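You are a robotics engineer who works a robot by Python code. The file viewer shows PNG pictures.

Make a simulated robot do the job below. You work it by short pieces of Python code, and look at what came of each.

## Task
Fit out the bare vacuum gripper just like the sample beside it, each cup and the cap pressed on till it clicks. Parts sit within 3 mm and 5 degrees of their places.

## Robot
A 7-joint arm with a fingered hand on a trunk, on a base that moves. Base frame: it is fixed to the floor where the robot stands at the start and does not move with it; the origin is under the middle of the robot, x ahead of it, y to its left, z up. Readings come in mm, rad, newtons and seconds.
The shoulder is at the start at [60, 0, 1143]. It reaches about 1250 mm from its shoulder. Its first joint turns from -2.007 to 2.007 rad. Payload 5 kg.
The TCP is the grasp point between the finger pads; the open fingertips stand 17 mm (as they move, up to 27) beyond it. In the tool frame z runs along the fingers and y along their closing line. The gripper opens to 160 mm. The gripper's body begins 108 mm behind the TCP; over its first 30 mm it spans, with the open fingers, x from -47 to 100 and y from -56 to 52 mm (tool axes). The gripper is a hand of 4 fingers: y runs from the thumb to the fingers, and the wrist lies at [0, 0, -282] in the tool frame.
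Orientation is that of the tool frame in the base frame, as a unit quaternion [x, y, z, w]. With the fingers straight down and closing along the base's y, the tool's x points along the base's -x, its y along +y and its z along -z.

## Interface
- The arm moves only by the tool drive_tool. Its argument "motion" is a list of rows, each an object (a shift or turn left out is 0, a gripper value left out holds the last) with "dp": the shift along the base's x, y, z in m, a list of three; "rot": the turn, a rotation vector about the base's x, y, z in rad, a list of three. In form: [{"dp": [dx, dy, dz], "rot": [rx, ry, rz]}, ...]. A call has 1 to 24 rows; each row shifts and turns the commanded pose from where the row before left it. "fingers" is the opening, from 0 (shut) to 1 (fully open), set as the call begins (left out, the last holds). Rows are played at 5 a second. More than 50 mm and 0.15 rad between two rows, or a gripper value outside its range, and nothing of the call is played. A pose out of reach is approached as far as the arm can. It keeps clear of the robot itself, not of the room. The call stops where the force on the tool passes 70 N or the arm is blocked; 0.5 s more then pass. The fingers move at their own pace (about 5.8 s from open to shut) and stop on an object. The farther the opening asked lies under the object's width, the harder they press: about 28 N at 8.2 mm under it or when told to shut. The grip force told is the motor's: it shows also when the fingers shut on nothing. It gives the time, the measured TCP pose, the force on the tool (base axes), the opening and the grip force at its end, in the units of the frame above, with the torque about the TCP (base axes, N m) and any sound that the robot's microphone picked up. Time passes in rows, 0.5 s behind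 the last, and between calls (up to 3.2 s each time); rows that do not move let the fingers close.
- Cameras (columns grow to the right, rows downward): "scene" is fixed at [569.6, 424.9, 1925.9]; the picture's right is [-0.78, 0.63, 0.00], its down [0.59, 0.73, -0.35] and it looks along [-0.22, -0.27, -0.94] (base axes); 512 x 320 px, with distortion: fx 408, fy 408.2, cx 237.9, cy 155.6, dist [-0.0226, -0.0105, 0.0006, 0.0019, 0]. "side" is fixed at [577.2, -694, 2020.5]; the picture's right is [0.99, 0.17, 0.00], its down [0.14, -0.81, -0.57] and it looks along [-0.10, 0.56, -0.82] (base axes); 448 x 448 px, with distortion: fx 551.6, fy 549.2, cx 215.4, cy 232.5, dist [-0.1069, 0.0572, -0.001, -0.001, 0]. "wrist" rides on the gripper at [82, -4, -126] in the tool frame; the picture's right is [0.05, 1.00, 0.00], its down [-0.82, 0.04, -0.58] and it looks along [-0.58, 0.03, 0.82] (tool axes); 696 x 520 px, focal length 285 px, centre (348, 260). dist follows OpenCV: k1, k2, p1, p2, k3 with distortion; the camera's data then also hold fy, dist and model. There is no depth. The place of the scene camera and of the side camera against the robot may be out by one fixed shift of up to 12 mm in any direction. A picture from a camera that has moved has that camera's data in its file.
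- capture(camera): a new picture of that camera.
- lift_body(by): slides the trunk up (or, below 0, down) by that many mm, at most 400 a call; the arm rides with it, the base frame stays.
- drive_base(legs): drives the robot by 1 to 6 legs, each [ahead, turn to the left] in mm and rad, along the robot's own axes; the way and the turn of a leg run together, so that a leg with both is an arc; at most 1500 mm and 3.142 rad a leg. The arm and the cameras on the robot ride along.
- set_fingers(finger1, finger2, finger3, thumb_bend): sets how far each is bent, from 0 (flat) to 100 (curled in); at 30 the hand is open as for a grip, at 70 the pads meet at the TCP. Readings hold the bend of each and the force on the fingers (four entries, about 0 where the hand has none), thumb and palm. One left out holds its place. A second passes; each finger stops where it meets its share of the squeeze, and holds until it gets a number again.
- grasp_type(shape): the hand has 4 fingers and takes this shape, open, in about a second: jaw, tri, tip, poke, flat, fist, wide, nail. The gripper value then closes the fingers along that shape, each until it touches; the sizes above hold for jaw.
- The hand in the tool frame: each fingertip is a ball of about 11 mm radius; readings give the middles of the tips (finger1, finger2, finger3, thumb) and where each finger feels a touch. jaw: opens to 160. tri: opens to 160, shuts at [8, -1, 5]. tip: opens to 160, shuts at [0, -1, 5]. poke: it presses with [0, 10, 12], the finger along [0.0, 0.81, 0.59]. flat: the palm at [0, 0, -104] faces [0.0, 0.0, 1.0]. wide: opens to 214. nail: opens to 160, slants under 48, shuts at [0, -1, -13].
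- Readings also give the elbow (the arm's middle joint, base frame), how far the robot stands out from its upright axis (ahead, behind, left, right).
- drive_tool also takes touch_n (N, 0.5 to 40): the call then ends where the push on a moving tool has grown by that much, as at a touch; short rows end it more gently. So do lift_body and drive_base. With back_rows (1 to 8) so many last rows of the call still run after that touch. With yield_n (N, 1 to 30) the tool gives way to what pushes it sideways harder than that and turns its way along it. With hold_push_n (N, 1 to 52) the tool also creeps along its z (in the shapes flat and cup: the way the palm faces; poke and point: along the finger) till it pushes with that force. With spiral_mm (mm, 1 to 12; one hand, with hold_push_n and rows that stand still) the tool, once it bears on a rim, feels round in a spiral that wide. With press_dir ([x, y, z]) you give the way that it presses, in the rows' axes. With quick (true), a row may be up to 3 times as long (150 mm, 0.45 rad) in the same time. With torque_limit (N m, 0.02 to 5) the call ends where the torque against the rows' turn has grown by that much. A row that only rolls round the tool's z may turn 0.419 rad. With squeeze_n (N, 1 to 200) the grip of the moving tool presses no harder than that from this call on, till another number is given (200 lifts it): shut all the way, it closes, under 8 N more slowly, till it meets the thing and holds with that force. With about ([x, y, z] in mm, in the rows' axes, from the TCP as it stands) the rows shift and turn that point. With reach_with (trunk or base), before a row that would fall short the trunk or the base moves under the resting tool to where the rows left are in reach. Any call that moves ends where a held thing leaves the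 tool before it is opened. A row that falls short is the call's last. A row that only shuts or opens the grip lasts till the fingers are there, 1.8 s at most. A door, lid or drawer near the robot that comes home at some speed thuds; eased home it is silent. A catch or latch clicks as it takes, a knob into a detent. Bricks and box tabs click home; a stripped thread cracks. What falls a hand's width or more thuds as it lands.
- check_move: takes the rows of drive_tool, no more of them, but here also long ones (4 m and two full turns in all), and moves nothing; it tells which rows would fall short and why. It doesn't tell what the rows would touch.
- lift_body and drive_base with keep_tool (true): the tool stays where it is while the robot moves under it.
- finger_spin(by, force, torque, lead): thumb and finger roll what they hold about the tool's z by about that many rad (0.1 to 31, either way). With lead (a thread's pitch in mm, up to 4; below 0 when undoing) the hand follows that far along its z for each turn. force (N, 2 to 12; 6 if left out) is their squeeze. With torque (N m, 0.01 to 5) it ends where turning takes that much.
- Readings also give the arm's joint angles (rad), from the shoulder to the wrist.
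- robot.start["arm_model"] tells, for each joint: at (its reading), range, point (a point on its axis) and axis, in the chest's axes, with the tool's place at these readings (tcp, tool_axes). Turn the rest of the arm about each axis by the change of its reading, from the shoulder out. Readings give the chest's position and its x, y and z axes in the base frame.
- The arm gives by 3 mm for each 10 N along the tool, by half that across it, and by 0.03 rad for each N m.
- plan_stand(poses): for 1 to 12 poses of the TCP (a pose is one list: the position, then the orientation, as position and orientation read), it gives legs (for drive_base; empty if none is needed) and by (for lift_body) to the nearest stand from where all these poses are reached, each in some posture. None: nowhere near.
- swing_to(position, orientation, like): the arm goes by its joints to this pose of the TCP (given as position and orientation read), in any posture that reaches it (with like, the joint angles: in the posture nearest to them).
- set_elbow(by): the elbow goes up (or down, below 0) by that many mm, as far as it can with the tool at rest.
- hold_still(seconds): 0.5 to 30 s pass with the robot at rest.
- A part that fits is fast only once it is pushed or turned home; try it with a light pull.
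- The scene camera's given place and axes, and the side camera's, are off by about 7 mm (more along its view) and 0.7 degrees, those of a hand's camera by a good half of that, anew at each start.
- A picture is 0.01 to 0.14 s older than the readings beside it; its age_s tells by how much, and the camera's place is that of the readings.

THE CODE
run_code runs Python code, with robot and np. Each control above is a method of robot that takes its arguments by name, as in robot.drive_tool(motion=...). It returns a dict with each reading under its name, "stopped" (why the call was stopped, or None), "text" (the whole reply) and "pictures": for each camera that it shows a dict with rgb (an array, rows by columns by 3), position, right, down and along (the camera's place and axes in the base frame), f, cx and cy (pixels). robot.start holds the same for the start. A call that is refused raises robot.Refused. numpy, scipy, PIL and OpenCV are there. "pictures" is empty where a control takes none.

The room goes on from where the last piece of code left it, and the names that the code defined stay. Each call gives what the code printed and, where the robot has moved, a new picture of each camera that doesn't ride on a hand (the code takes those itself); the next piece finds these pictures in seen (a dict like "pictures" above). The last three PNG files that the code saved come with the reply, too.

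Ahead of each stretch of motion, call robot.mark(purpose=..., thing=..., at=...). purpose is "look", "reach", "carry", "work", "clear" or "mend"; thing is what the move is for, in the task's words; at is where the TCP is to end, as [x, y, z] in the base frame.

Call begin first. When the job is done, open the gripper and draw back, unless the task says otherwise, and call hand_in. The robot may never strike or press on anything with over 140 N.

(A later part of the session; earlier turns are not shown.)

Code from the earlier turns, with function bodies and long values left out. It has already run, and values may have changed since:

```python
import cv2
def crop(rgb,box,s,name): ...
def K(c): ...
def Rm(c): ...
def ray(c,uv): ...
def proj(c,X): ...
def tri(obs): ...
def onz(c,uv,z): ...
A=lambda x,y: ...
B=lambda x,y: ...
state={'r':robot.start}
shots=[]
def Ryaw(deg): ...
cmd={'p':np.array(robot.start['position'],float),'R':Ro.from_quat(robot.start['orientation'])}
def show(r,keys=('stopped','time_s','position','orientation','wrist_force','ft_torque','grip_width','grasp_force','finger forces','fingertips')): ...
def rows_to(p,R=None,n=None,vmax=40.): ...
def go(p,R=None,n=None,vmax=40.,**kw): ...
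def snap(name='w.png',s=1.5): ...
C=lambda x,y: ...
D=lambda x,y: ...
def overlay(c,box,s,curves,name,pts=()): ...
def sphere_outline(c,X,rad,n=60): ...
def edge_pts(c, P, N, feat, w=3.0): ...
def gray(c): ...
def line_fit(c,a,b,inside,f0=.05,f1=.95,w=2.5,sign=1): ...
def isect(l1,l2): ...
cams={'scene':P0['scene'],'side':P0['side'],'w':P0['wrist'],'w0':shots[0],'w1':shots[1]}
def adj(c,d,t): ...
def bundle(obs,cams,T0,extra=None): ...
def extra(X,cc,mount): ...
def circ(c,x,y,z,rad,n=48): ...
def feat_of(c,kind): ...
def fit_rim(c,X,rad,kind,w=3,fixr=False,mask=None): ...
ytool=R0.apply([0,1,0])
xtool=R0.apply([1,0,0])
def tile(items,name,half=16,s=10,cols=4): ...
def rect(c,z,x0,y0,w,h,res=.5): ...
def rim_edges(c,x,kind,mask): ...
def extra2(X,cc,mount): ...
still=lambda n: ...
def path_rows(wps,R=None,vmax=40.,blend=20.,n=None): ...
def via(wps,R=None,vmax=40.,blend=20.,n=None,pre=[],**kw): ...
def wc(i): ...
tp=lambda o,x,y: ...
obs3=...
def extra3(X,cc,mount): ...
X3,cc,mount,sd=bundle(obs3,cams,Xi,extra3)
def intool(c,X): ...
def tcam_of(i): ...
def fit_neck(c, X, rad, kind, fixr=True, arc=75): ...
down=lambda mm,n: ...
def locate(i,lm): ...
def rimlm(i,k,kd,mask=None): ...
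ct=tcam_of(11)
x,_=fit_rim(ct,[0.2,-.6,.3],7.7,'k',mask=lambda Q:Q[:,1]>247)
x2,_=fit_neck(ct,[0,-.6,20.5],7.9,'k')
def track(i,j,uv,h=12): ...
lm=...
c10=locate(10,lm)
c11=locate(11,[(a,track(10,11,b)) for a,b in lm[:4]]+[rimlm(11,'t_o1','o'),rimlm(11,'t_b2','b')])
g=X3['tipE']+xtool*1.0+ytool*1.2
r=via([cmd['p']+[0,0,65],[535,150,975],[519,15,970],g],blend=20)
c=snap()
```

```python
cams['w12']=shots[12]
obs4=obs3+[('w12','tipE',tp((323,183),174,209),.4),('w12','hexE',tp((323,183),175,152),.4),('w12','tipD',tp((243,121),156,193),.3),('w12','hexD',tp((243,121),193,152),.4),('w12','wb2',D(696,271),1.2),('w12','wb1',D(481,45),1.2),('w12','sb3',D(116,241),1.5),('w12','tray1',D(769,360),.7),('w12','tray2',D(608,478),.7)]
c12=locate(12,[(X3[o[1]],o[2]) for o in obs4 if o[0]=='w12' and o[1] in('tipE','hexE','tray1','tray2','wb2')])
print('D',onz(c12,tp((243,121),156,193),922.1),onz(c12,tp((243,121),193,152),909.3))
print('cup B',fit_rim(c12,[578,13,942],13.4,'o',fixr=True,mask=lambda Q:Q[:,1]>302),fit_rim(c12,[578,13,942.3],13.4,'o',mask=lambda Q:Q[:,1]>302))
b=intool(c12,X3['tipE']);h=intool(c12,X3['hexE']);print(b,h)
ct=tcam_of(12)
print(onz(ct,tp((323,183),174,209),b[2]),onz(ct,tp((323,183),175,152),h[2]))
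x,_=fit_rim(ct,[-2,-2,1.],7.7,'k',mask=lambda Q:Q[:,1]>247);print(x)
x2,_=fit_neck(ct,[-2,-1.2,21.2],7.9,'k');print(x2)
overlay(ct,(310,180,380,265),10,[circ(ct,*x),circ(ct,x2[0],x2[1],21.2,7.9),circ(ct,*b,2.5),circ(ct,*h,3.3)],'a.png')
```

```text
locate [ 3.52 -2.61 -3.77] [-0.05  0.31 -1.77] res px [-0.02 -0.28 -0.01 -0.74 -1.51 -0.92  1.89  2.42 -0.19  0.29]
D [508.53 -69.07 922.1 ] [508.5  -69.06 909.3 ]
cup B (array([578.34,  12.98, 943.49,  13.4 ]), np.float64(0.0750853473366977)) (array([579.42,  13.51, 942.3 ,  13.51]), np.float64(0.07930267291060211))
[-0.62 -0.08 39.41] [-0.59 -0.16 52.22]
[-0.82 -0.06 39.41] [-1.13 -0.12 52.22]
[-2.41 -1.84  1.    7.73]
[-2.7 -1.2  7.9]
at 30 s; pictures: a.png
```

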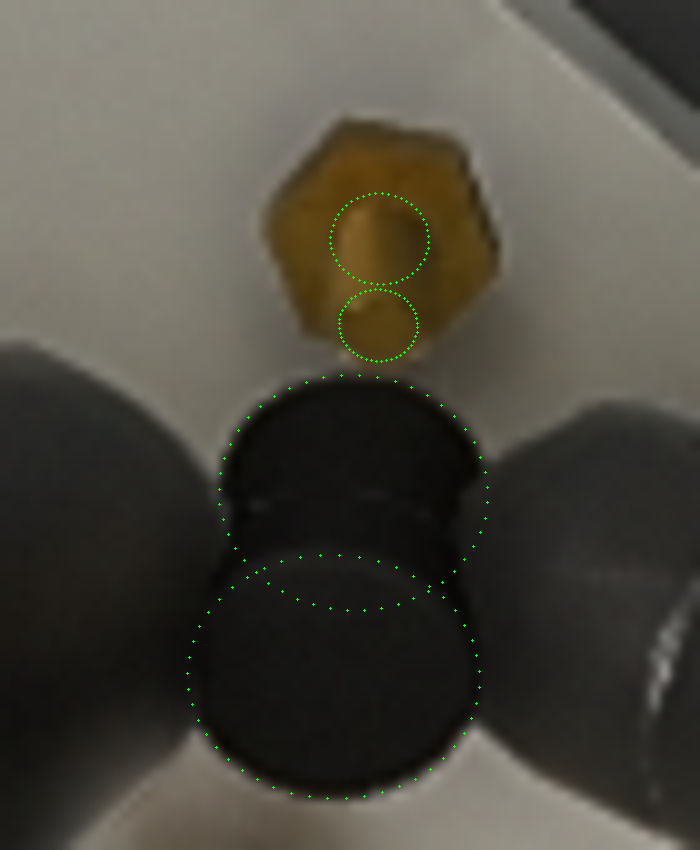

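```python
g=cmd['p']+xtool*1.2+ytool*1.15+[0,0,-15]
robot.mark(purpose='carry',thing='cap',at=[g[0],g[1],930])
r=robot.drive_tool(motion=rows_to(g,n=3)+down(1.5,11),touch_n=4,squeeze_n=24);state['r']=r
cmd['p']=g+[0,0,-16.5];print(cmd['p'])
print(r['text'])
c=snap(None)
crop(c['rgb'],(280,170,420,280),7,'a.png')
ct=tcam_of(13)
print(fit_rim(ct,[-2,-2,1.],7.7,'k',mask=lambda Q:Q[:,1]>247)[0],fit_neck(ct,[-2,-1.2,21.2],7.9,'k')[0])
```

```text
[515.26  -8.62 928.5 ]
time_s: 34.0
position: [516.6, -9.3, 930.8]
orientation: [-0.243, 0.97, -0.001, -0.001]
wrist_force: [0.3, -2.2, 1.6]
ft_torque: [-0.01, -0.03, 0.03]
grip_width: 13.2
grasp_force: 24.3
shape: tip
bend: [26.0, 68.0, 26.0, 67.0]
finger forces: [0.0, 20.6, 0.0, 0.1, 21.9, 0.0]
fingertips: [[30.0, 95.2, 4.9], [0.6, 14.3, 4.4], [-29.6, 94.1, 4.6], [-0.1, -17.4, 2.6]]
touch: [-, [-0.9, 8.7, 4.1], -, [-0.2, -7.1, 3.7]]
joint angles: [0.384, 0.358, 0.41, 2.327, -0.3, 0.506, -1.796]
elbow: [263.2, -64.9, 1595.4]
joints allow a turn about the tool's z of: [6.109, -2.094]
trunk travel left (down, up): [-498.0, 492.0]
robot x, y, heading: [1.8, -5.3, -0.001]
stands out: [579.0, 310.0, 350.0, 350.0]
chest position: [0.4, -0.1, 1142.4]
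chest axes: [[1.0, 0.0, -0.0001], [0.0, 1.0, 0.0], [0.0001, 0.0, 1.0]]
stopped in row 14: the force on the tool changed by as much as was asked; the commanded pose now lies on the row's line, as far along as the tool got
shot 13
[-2.4  -1.23  1.    8.06] [-1.69 -1.51  7.9 ]
at 34 s; pictures: scene, side, a.png
```

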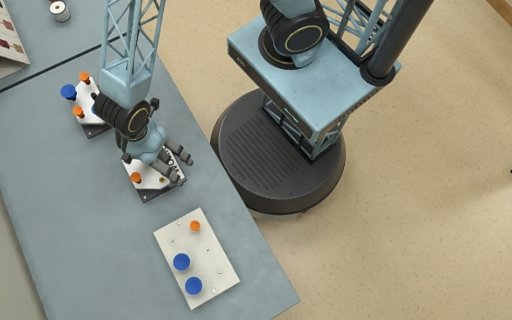

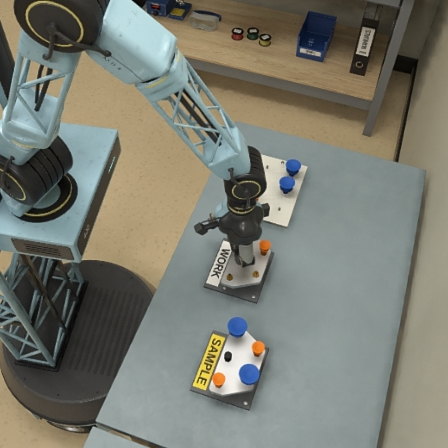

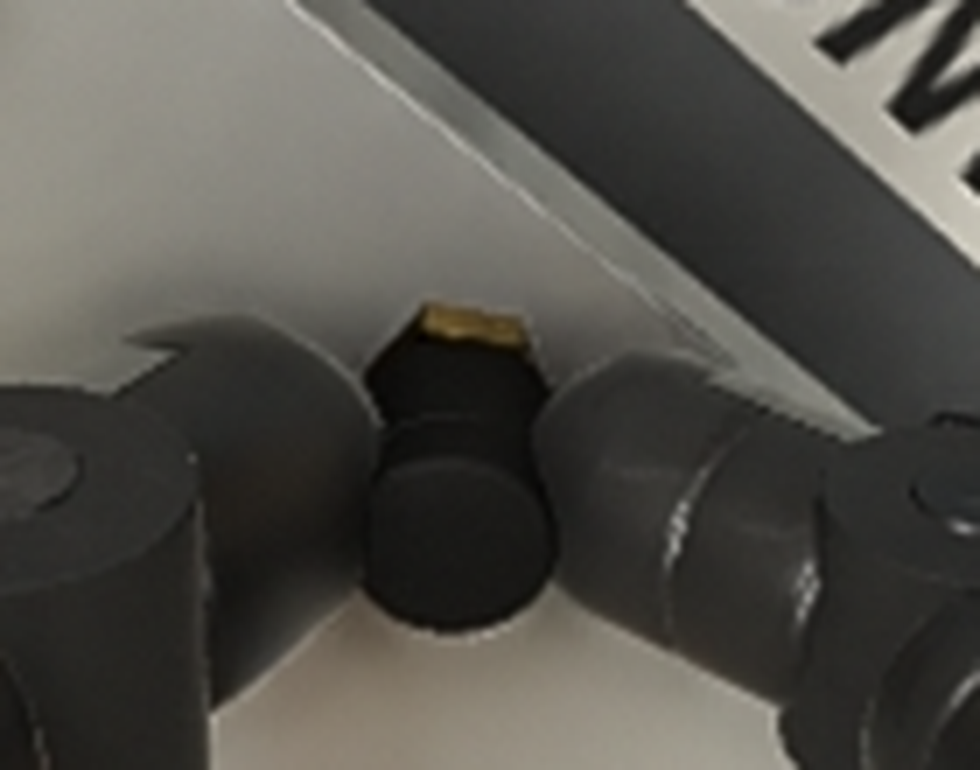

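```python
def press_and_pull(thing,shift,F=18):
    p=state['r']['position'];robot.mark(purpose='work',thing=thing,at=[p[0],p[1],p[2]-2])
    r=robot.drive_tool(motion=[{'dp':(np.array(shift)/2000).tolist()}]*2+still(4),hold_push_n=F);state['r']=r
    show(r,('stopped','position','wrist_force','mean force','grip_width','finger forces','touch','heard'))
    c=snap(None);crop(c['rgb'],(270,160,430,300),6,'a.png')
    if 'snap' in r['text'] or 'click' in r['text']:
        d=(r['wrist_force'][2]+5.5)/2.26
        r=robot.drive_tool(motion=down(-d/3,3)+still(1));state['r']=r
        show(r,('stopped','position','wrist_force','grip_width','finger forces','heard'))
        c=snap(None);crop(c['rgb'],(270,160,430,300),6,'b.png')
press_and_pull('cap',[0.3,-0.6,0])
```

```text
stopped None
  position [515.4, -9.1, 926.1]
  wrist_force [0.2, 0.2, 14.8]
  mean force [-0.52, 0.26, 14.38]
  grip_width 14.2
  finger forces [0.0, 25.2, 0.1, 0.0, 24.1, 0.0]
  touch [None, [-0.9, 8.2, 4.7], None, [-0.3, -7.7, 3.0]]
  heard snap
shot 14
  stopped None
  position [515.4, -10.9, 928.9]
  wrist_force [0.0, -0.2, -6.0]
  grip_width 13.1
  finger forces [0.0, 20.8, 0.1, 0.1, 19.9, 0.0]
shot 15
at 36 s; pictures: scene, side, a.png, b.png
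```

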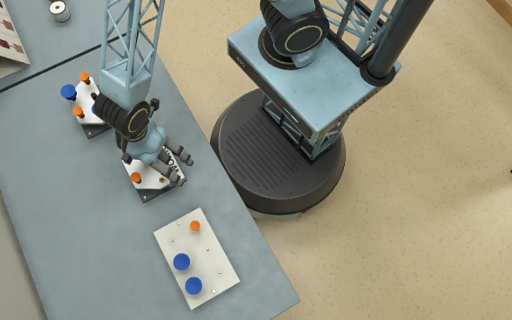

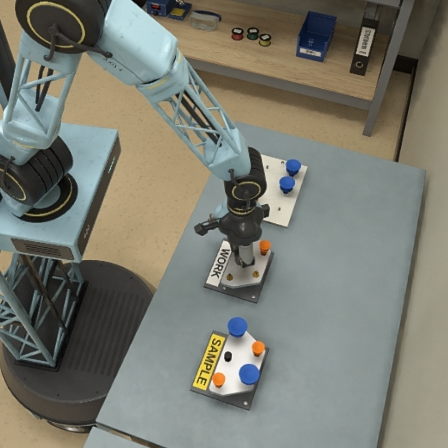

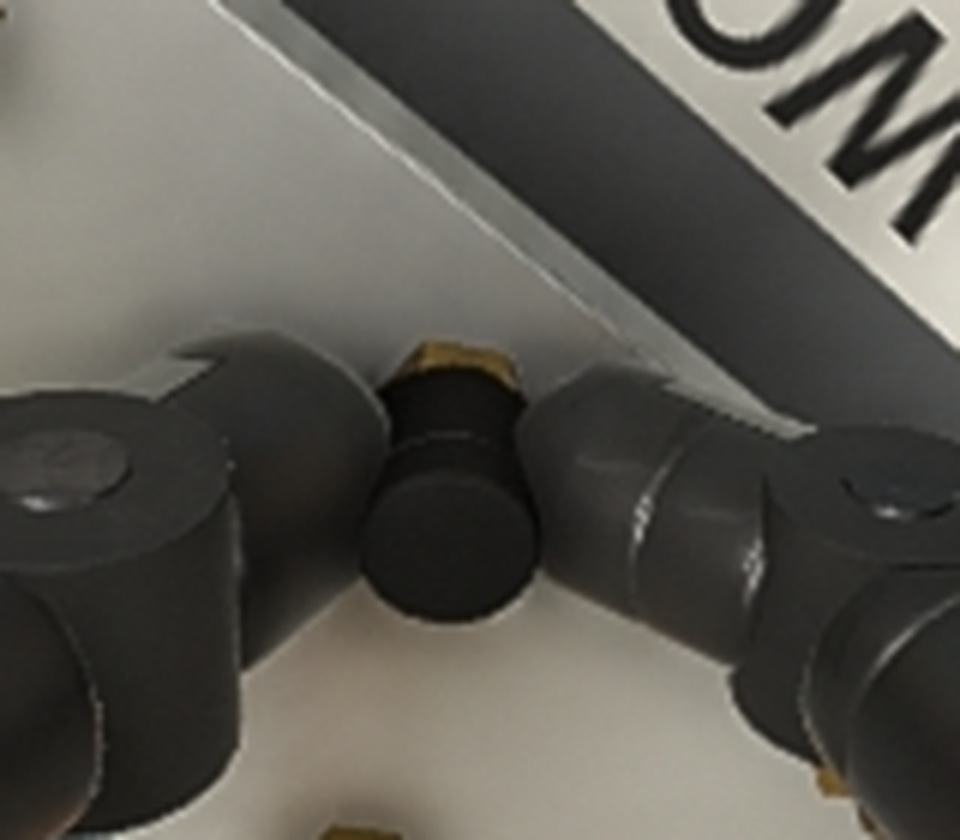

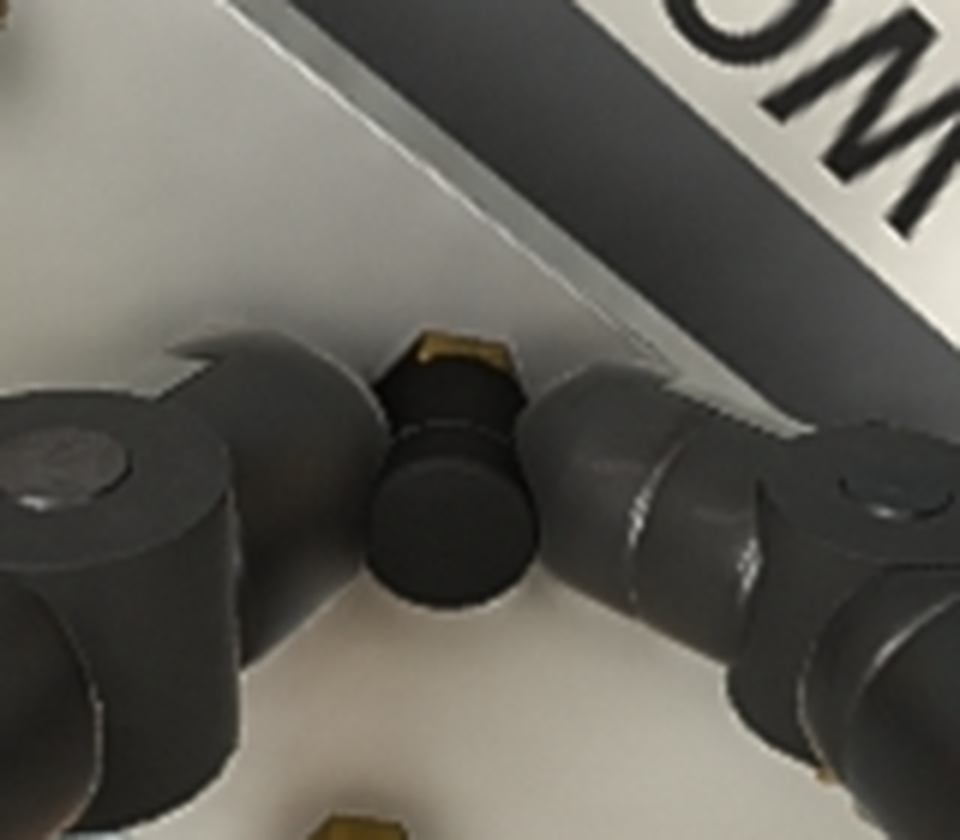

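```python
robot.mark(purpose='clear',thing='cap',at=[515.5,-9.5,965])
r=robot.drive_tool(motion=still(1),fingers=0.16);state['r']=r;show(r,('time_s','position','wrist_force','grip_width'))
cmd['p']=np.array([515.5,-9.3,930.])
g=np.array([531.8,196.6,886.2])
robot.mark(purpose='reach',thing='orange cup',at=g.tolist())
if r['grip_width']>21:
    r=via([cmd['p']+[0,0,45],[530,180,962],g+[0,0,40],g],blend=22,fingers=0.28);show(r);print(cmd['p'])
    c=snap();i=len(shots)-1
    ct=tcam_of(i);print(fit_rim(ct,[.5,-.5,-4.7],13.5,'o',w=5,mask=lambda Q:Q[:,1]>238)[0],fit_neck(ct,[0,-.5,28.3],7.6,'o')[0],intool(wc(i),X3['t_o1']))
```

```text
time_s 38.4
  position [515.4, -10.9, 928.8]
  wrist_force [-0.5, -0.7, 0.1]
  grip_width 24.6
  stopped None
  time_s 41.2
  position [530.6, 196.0, 885.5]
  orientation [-0.242, 0.97, 0.0, -0.002]
  wrist_force [0.0, 0.4, 1.0]
  ft_torque [-0.06, 0.01, 0.01]
  grip_width 43.6
  grasp_force 0.0
  finger forces [0.0, 0.0, 0.0, 0.0, 0.1, 0.0]
  fingertips [[30.3, 124.2, -15.5], [-0.4, 32.9, 7.0], [-30.0, 125.1, -15.0], [-0.3, -35.6, 4.5]]
[531.8 196.6 886.2]
shot 16
[ 0.29 -0.28 -4.7  13.55] [-0.47 -0.4   7.6 ] [-0.28 -0.42 -5.13]
at 41 s; pictures: scene, side, w.png
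```

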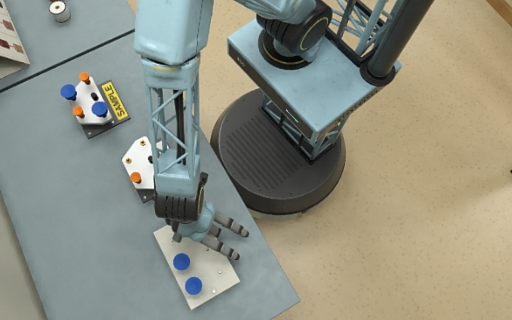

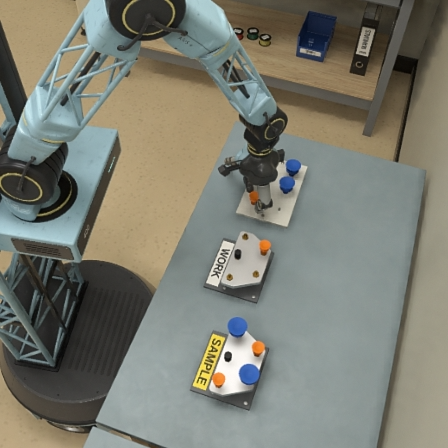

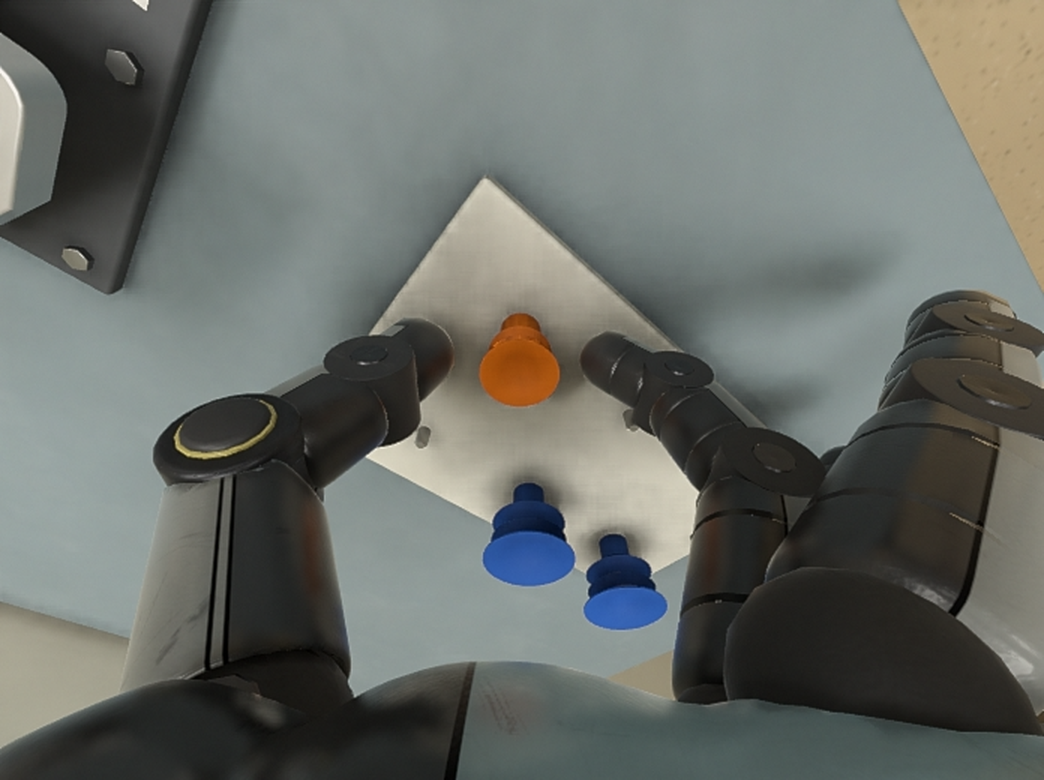

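```python
r=robot.drive_tool(motion=still(1),fingers=0.0,squeeze_n=14); state['r']=r
show(r,('time_s','position','wrist_force','grip_width','grasp_force','finger forces','touch'))
crop(shots[16]['rgb'],(310,310,460,430),7,'b.png')
if r['grasp_force']>10 and 15<r['grip_width']<24:
    g=np.array([507.8,-68.3,966])
    robot.mark(purpose='carry',thing='orange cup',at=[g[0],g[1],938])
    r=via([cmd['p']+[0,0,90],[510,-55,982],g],blend=35);show(r)
    c=snap();i=len(shots)-1
    crop(c['rgb'],(280,170,420,280),7,'a.png')
    ct=tcam_of(i);print(fit_rim(ct,[.5,-.5,-4.7],13.5,'o',w=5,mask=lambda Q:Q[:,1]>238)[0],fit_neck(ct,[0,-.5,28.3],7.6,'o')[0],intool(wc(i),np.array([508.5,-69.05,909.3])))
```

```text
time_s 42.9
  position [530.4, 196.1, 885.7]
  wrist_force [0.2, 0.7, -0.1]
  grip_width 17.5
  grasp_force 14.2
  finger forces [0.1, 12.8, 0.0, 0.0, 12.5, 0.0]
  touch [None, [-0.1, 11.2, 6.8], None, [-0.1, -12.0, 2.7]]
  stopped None
  time_s 45.9
  position [507.0, -69.6, 966.2]
  orientation [-0.242, 0.97, 0.001, 0.0]
  wrist_force [0.0, 0.6, 0.8]
  ft_torque [0.03, -0.01, -0.02]
  grip_width 17.3
  grasp_force 13.4
  finger forces [0.0, 13.4, 0.0, 0.0, 13.2, 0.1]
  fingertips [[30.5, 98.7, 3.1], [0.1, 18.5, 5.7], [-30.4, 99.3, 2.9], [0.1, -22.0, 4.1]]
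shot 17
[-0.38 -2.06 -4.7  13.59] [-0.84 -1.16  7.6 ] [-1.59  0.25 57.43]
at 46 s; pictures: scene, side, b.png, w.png, a.png
```

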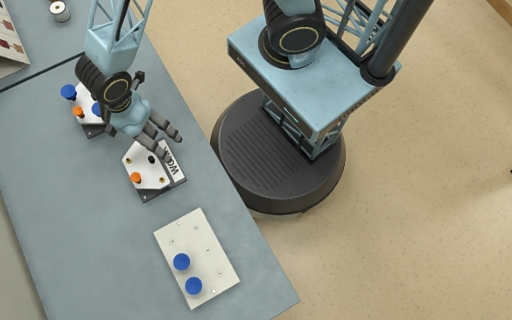

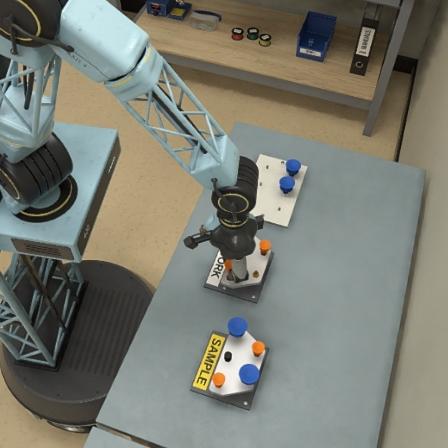

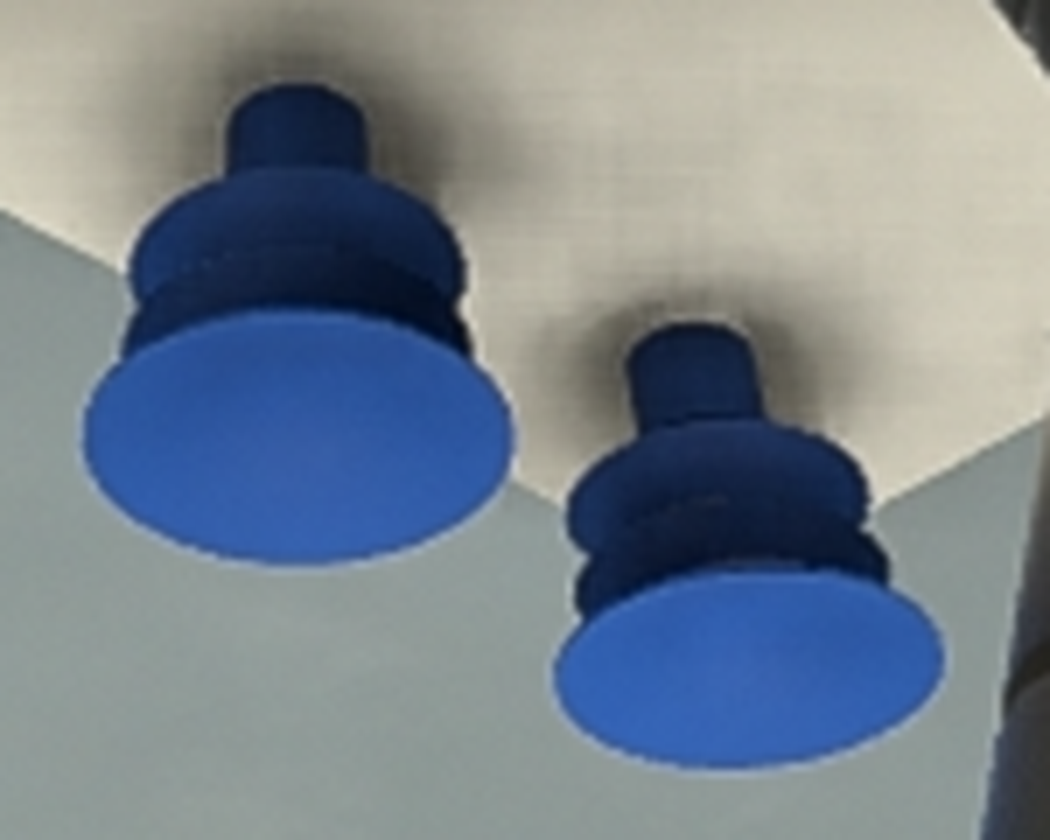

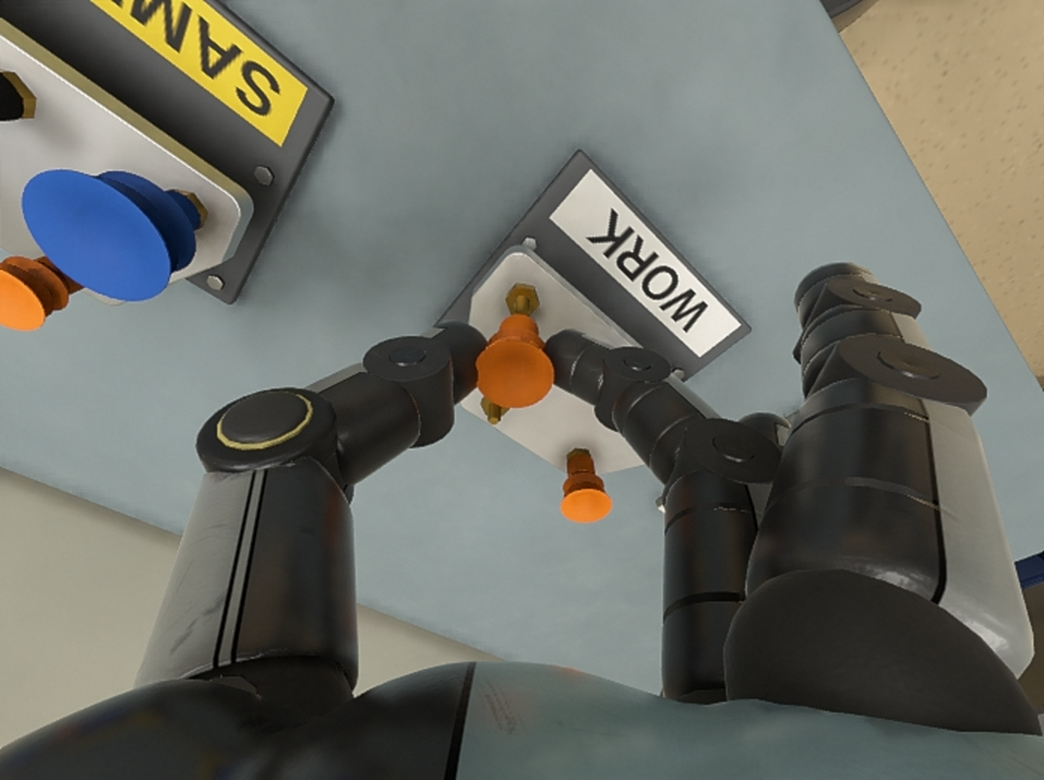

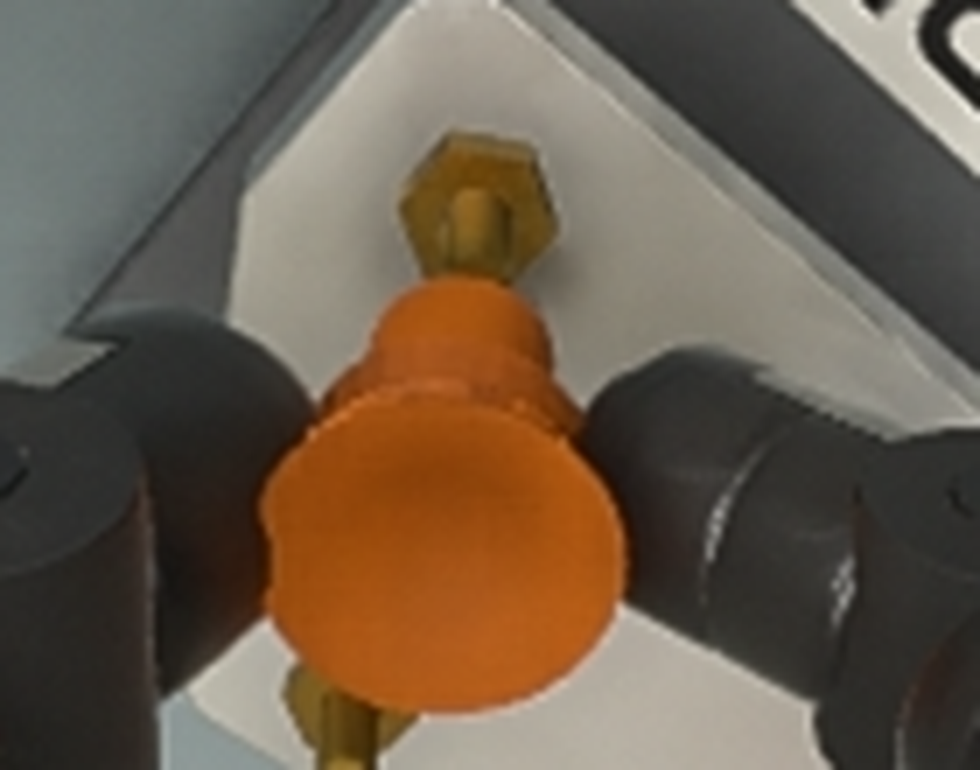

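```python
ct=tcam_of(17)
h=onz(ct,tp((280,170),478.5,218),57.0);print(h)
print('sample blue',fit_rim(wc(17),X3['s_A'],20.8,'b',w=9,mask=lambda Q:Q[:,0]-Q[:,1]<-90))
d=h[:2]-np.array([-0.84+.8,-1.16]);print(d)
if np.linalg.norm(d)<3.5:
    g=cmd['p']+xtool*d[0]+ytool*d[1]+[0,0,-13]
    r=robot.drive_tool(motion=rows_to(g,n=3)+down(1.5,11),touch_n=4,squeeze_n=26);state['r']=r
    cmd['p']=g+[0,0,-16.5];print(cmd['p']);show(r)
    c=snap(None);crop(c['rgb'],(270,160,430,290),6,'a.png')
    ct=tcam_of(18);print(fit_rim(ct,[.5,-.5,-4.7],13.5,'o',w=5,mask=lambda Q:Q[:,1]>238)[0],fit_neck(ct,[0,-.5,28.3],7.6,'o')[0])
```

```text
[-0.68  0.04 57.  ]
sample blue (array([ 547.07, -209.21,  949.71,   21.1 ]), np.float64(0.05199682050148624))
[-0.64  1.2 ]
[507.81 -66.94 936.5 ]
  stopped None
  time_s 49.1
  position [508.3, -68.4, 937.7]
  orientation [-0.242, 0.97, 0.0, 0.0]
  wrist_force [0.6, -0.7, 1.7]
  ft_torque [0.0, -0.01, 0.01]
  grip_width 17.2
  grasp_force 26.3
  finger forces [0.0, 24.0, 0.0, 0.0, 24.0, 0.1]
  fingertips [[30.5, 98.7, 3.1], [0.1, 18.5, 5.7], [-30.4, 99.3, 2.9], [0.2, -21.4, 4.1]]
shot 18
[-0.63 -1.82 -4.7  13.64] [-0.76 -1.35  7.6 ]
at 49 s; pictures: scene, side, a.png
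```

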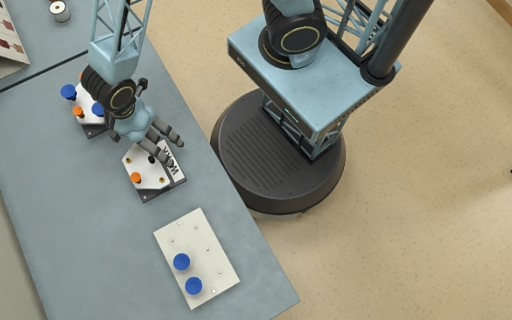

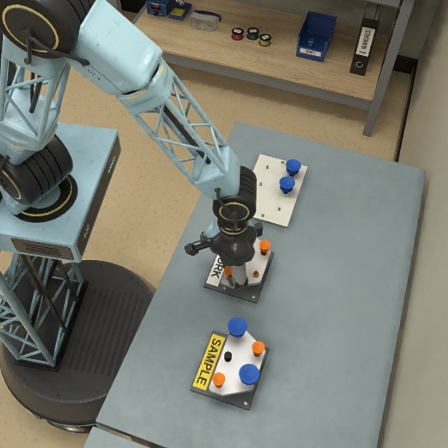

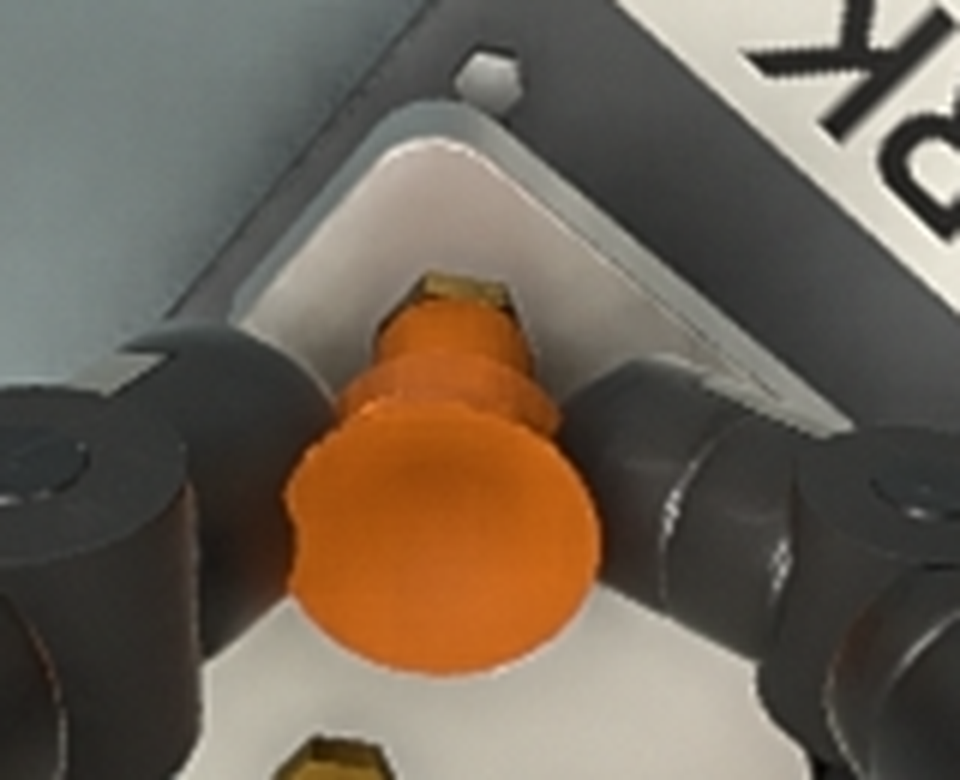

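```python
press_and_pull('orange cup',[0,0,0])
c=wc(16)
cur=[]
for k in('t_b1','t_b2'):
    x,_=fit_rim(c,X3[k],20.8,'b',w=4,mask=lambda Q,k=k:Q[:,1]>proj(c,X3[k])[0][1]-8);print(x)
    cur+=[circ(c,x[0],x[1],x[2]+h,rr) for h,rr in[(0,x[3]),(-11,17.5),(-21,17.5),(-41,7.6)]]
overlay(c,(310,310,460,430),7,cur,'c.png')
```

```text
stopped None
  position [506.6, -68.0, 935.0]
  wrist_force [-1.3, -0.8, 17.1]
  mean force [-1.24, -0.22, 13.84]
  grip_width 17.9
  finger forces [0.1, 27.2, 0.1, 0.1, 28.9, 0.0]
  touch [None, [0.1, 12.1, 4.5], None, [-0.6, -10.5, 2.3]]
  heard snap
shot 19
  stopped None
  position [507.3, -67.2, 937.4]
  wrist_force [-0.1, 0.7, -5.9]
  grip_width 17.0
  finger forces [0.0, 23.4, 0.0, 0.0, 22.9, 0.0]
shot 20
[611.64 247.62 899.07  20.85]
[622.58 311.89 899.05  20.97]
at 51 s; pictures: scene, side, a.png, b.png, c.png
```

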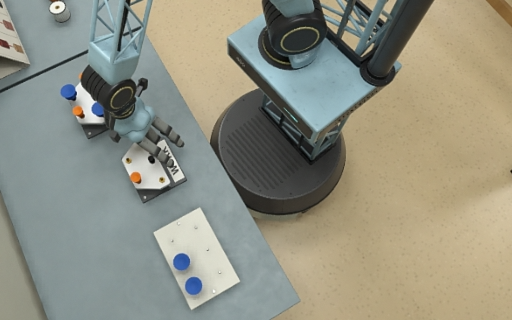

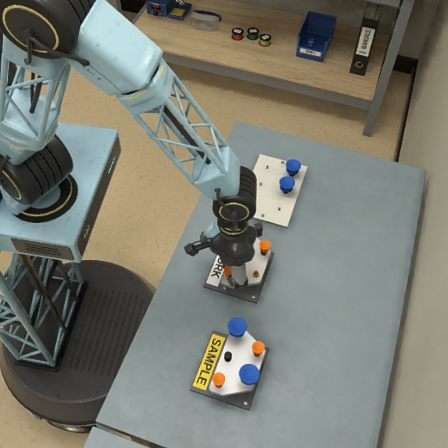

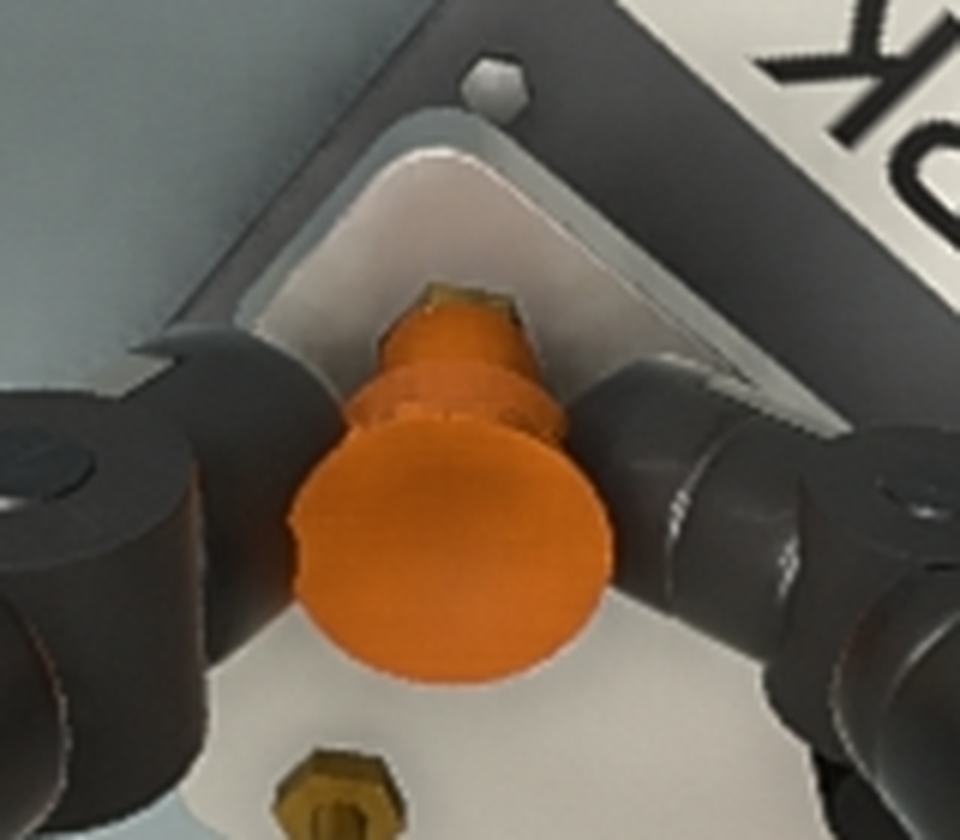

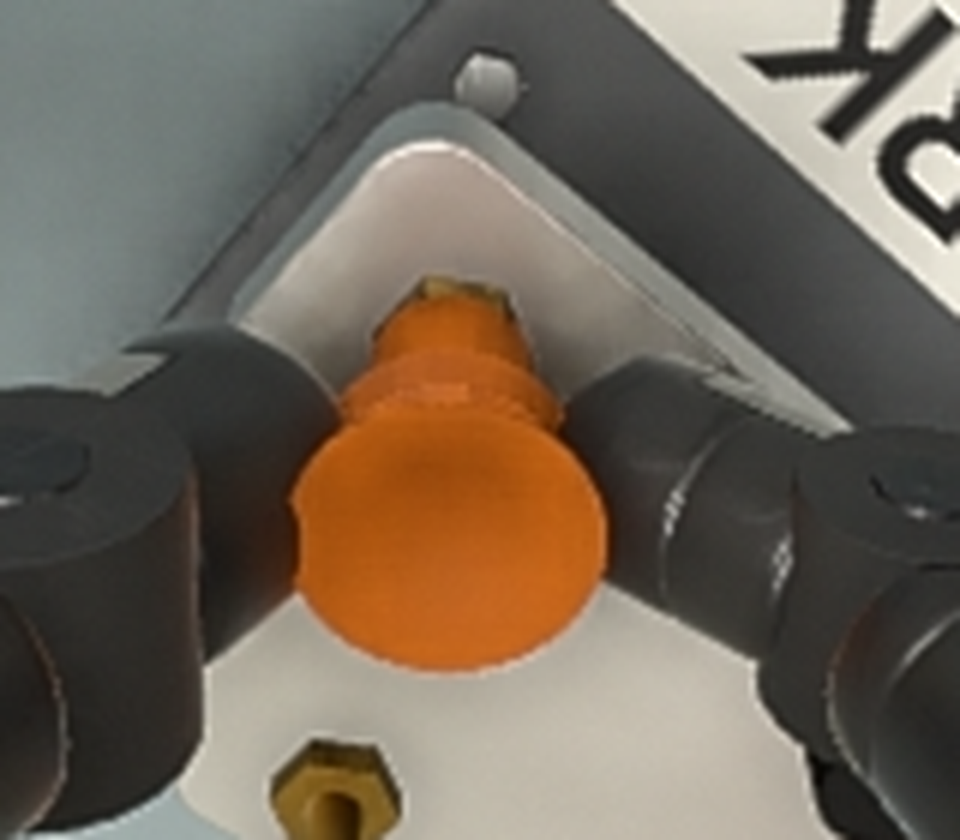

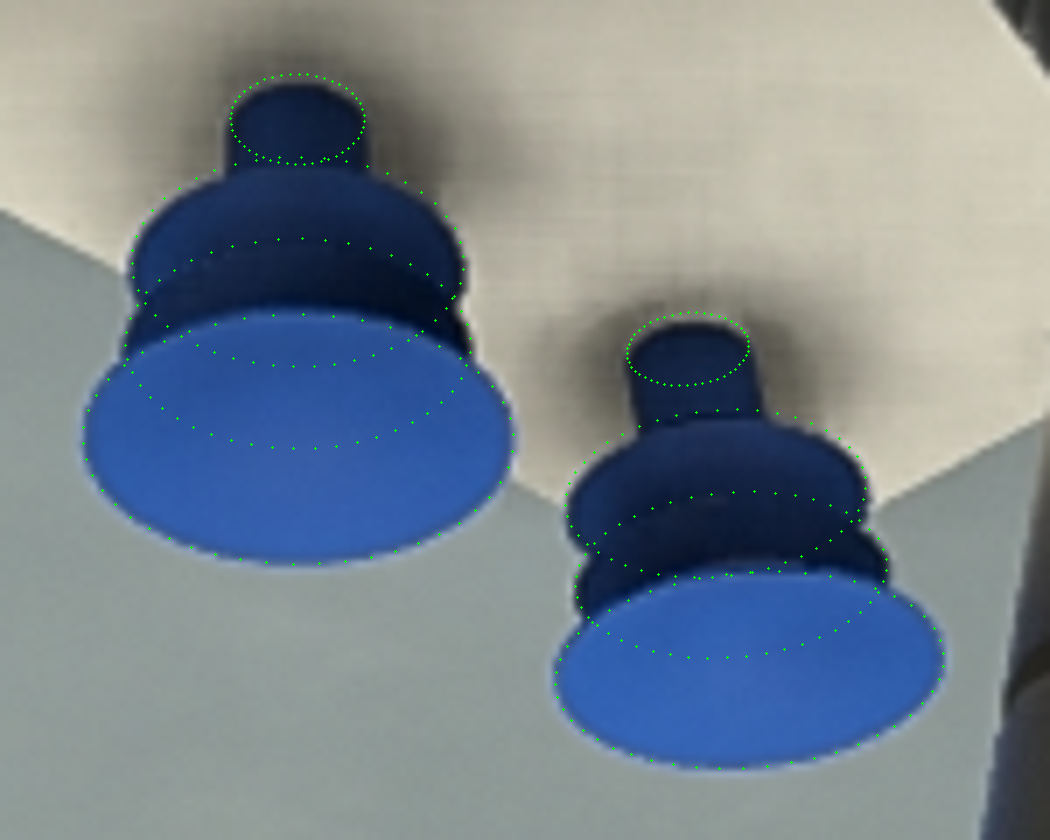

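```python
robot.mark(purpose='clear',thing='orange cup',at=[507.8,-67,975])
r=robot.drive_tool(motion=still(1),fingers=0.22);state['r']=r;show(r,('time_s','position','wrist_force','grip_width'))
cmd['p']=np.array([507.8,-67.0,938.5])
g=np.array([611.1,249.5,892.2])
robot.mark(purpose='reach',thing='blue cup',at=g.tolist())
if r['grip_width']>31:
    r=via([cmd['p']+[0,0,52],[570,100,985],g+[0,0,62],g],blend=22,fingers=0.36);show(r);print(cmd['p'])
    c=snap();i=len(shots)-1
    ct=tcam_of(i);b=intool(wc(i),X3['t_b1']);print(fit_rim(ct,b,20.8,'b',w=5,mask=lambda Q:Q[:,1]>238)[0],fit_neck(ct,b+[0,0,40],7.6,'b',arc=55)[0],b)
    crop(c['rgb'],(270,170,430,310),6,'a.png')
```

```text
time_s 54.0
  position [507.3, -67.2, 937.3]
  wrist_force [-0.6, -0.1, -0.9]
  grip_width 36.6
  stopped None
  time_s 57.6
  position [611.0, 249.3, 892.9]
  orientation [-0.242, 0.97, -0.001, -0.002]
  wrist_force [1.3, -0.3, 0.4]
  ft_torque [-0.02, 0.02, 0.01]
  grip_width 58.1
  grasp_force 0.1
  finger forces [0.0, 0.1, 0.1, 0.0, 0.0, 0.1]
  fingertips [[30.7, 122.0, -12.3], [-0.2, 39.1, 5.8], [-29.9, 123.0, -12.4], [-0.7, -41.9, 3.5]]
[611.1 249.5 892.2]
shot 21
[ 0.05 -0.64 -6.22 20.91] [0.98 0.18 7.6 ] [ 0.43  0.05 -6.22]
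at 58 s; pictures: scene, side, w.png, a.png
```

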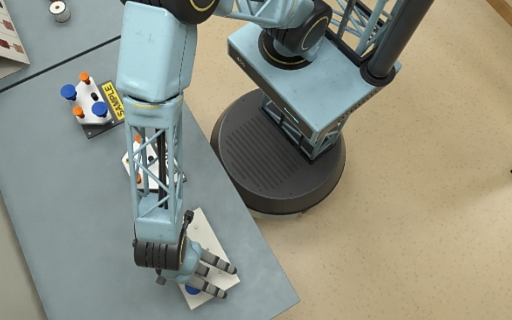

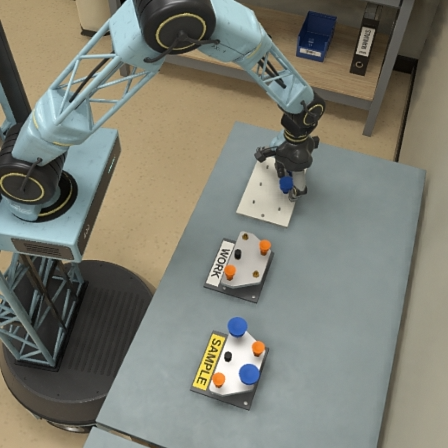

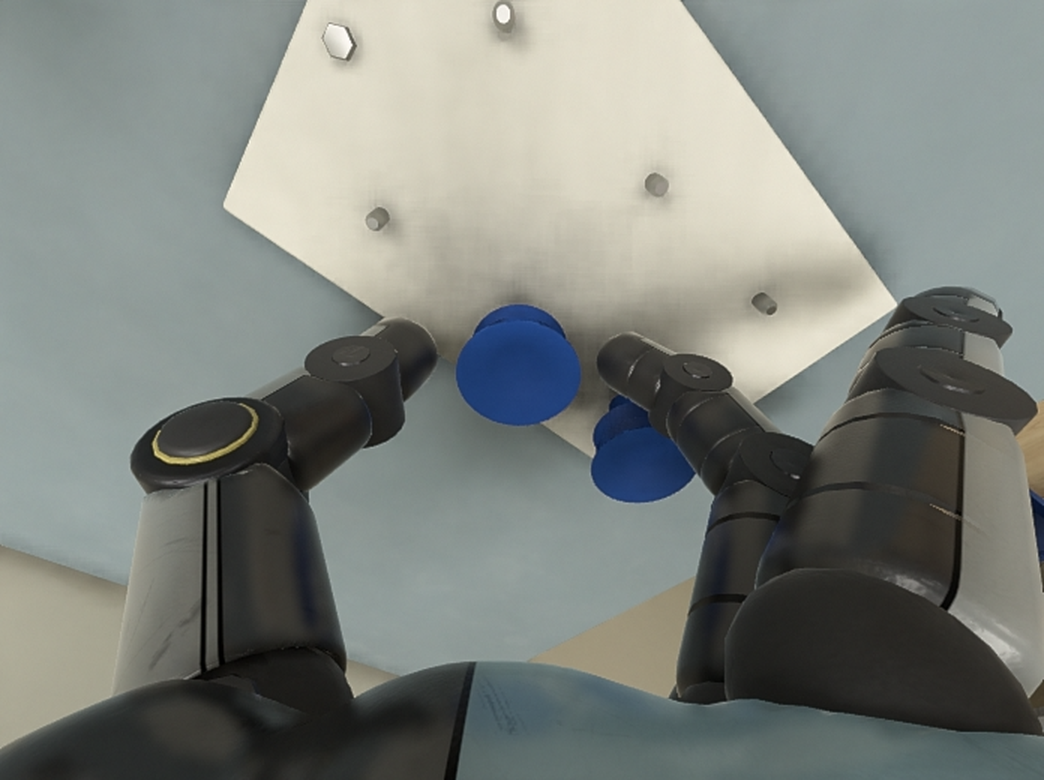

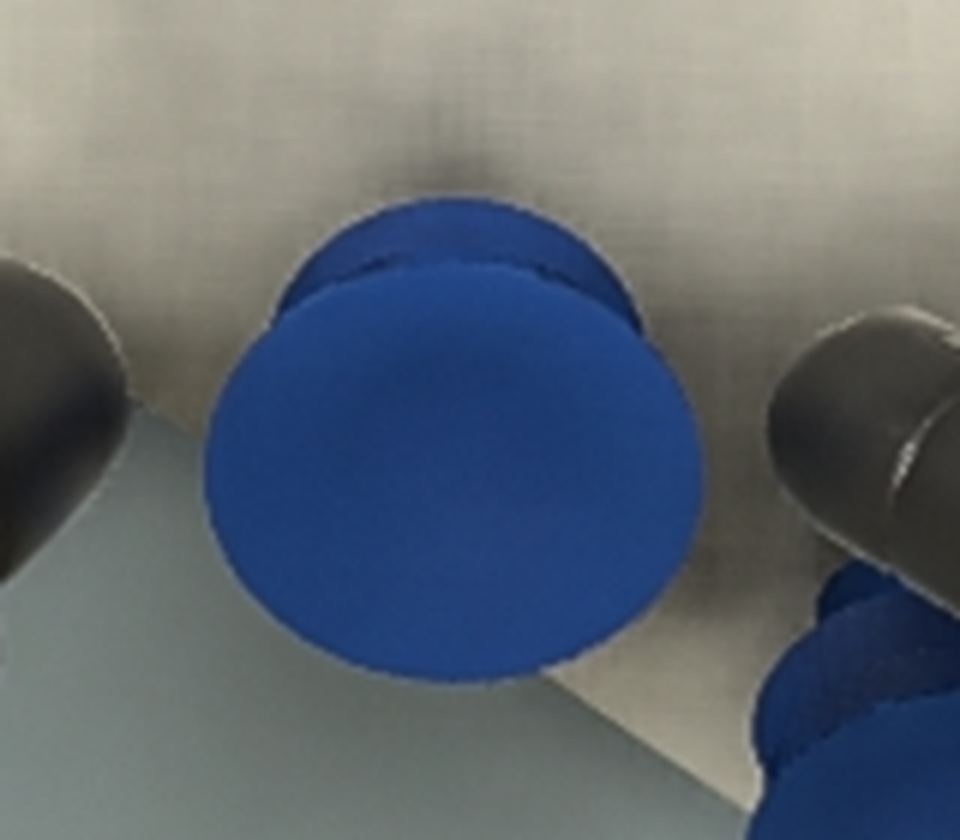

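```python
def blue_pose(i,zt):
    ct=tcam_of(i);a=fit_rim(ct,[0,-.7,zt],20.8,'b',w=5,mask=lambda Q:Q[:,1]>252)[0];b=fit_neck(ct,[0,-.7,zt+20],17.3,'b',arc=55)[0];return a,b
print(blue_pose(21,-6.2))
r=robot.drive_tool(motion=still(1),fingers=0.0,squeeze_n=16); state['r']=r
show(r,('time_s','position','wrist_force','grip_width','grasp_force','finger forces','touch'))
snap(None);print(blue_pose(22,-6.2))
if r['grasp_force']>10 and 28<r['grip_width']<42:
    g=np.array([566.6,-49.2,980])
    robot.mark(purpose='carry',thing='blue cup',at=[g[0],g[1],944])
    r=via([cmd['p']+[0,0,100],[568,-42,1003],g],blend=38);show(r)
    c=snap();i=len(shots)-1
    crop(c['rgb'],(280,160,420,290),7,'a.png')
    print(blue_pose(i,-6.2),intool(wc(i),X3['hexC']))
```

```text
(array([ 0.02, -0.64, -6.2 , 20.91]), array([ 0.2 , -0.73, 17.3 ]))
  time_s 59.7
  position [611.2, 249.4, 892.8]
  wrist_force [0.0, 0.2, 0.5]
  grip_width 32.1
  grasp_force 16.2
  finger forces [0.0, 13.7, 0.0, 0.1, 13.7, 0.0]
  touch [None, [-0.2, 17.4, 6.0], None, [-1.5, -17.9, 3.8]]
shot 22
(array([-0.27, -1.27, -6.2 , 21.05]), array([ 0.11, -1.38, 17.3 ]))
  stopped None
  time_s 63.2
  position [567.3, -48.8, 980.6]
  orientation [-0.243, 0.97, -0.001, -0.002]
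  wrist_force [0.0, -0.1, -0.1]
  ft_torque [0.0, 0.01, -0.01]
  grip_width 32.1
  grasp_force 15.7
  finger forces [0.1, 13.8, 0.0, 0.0, 13.6, 0.1]
  fingertips [[30.6, 107.6, -0.4], [0.1, 24.7, 5.3], [-29.7, 94.0, 4.6], [-0.6, -26.9, 2.8]]
shot 23
(array([-0.19, -1.29, -6.2 , 20.98]), array([ 0.12, -1.43, 17.3 ])) [ 0.1  -1.08 71.21]
at 63 s; pictures: scene, side, w.png, a.png
```

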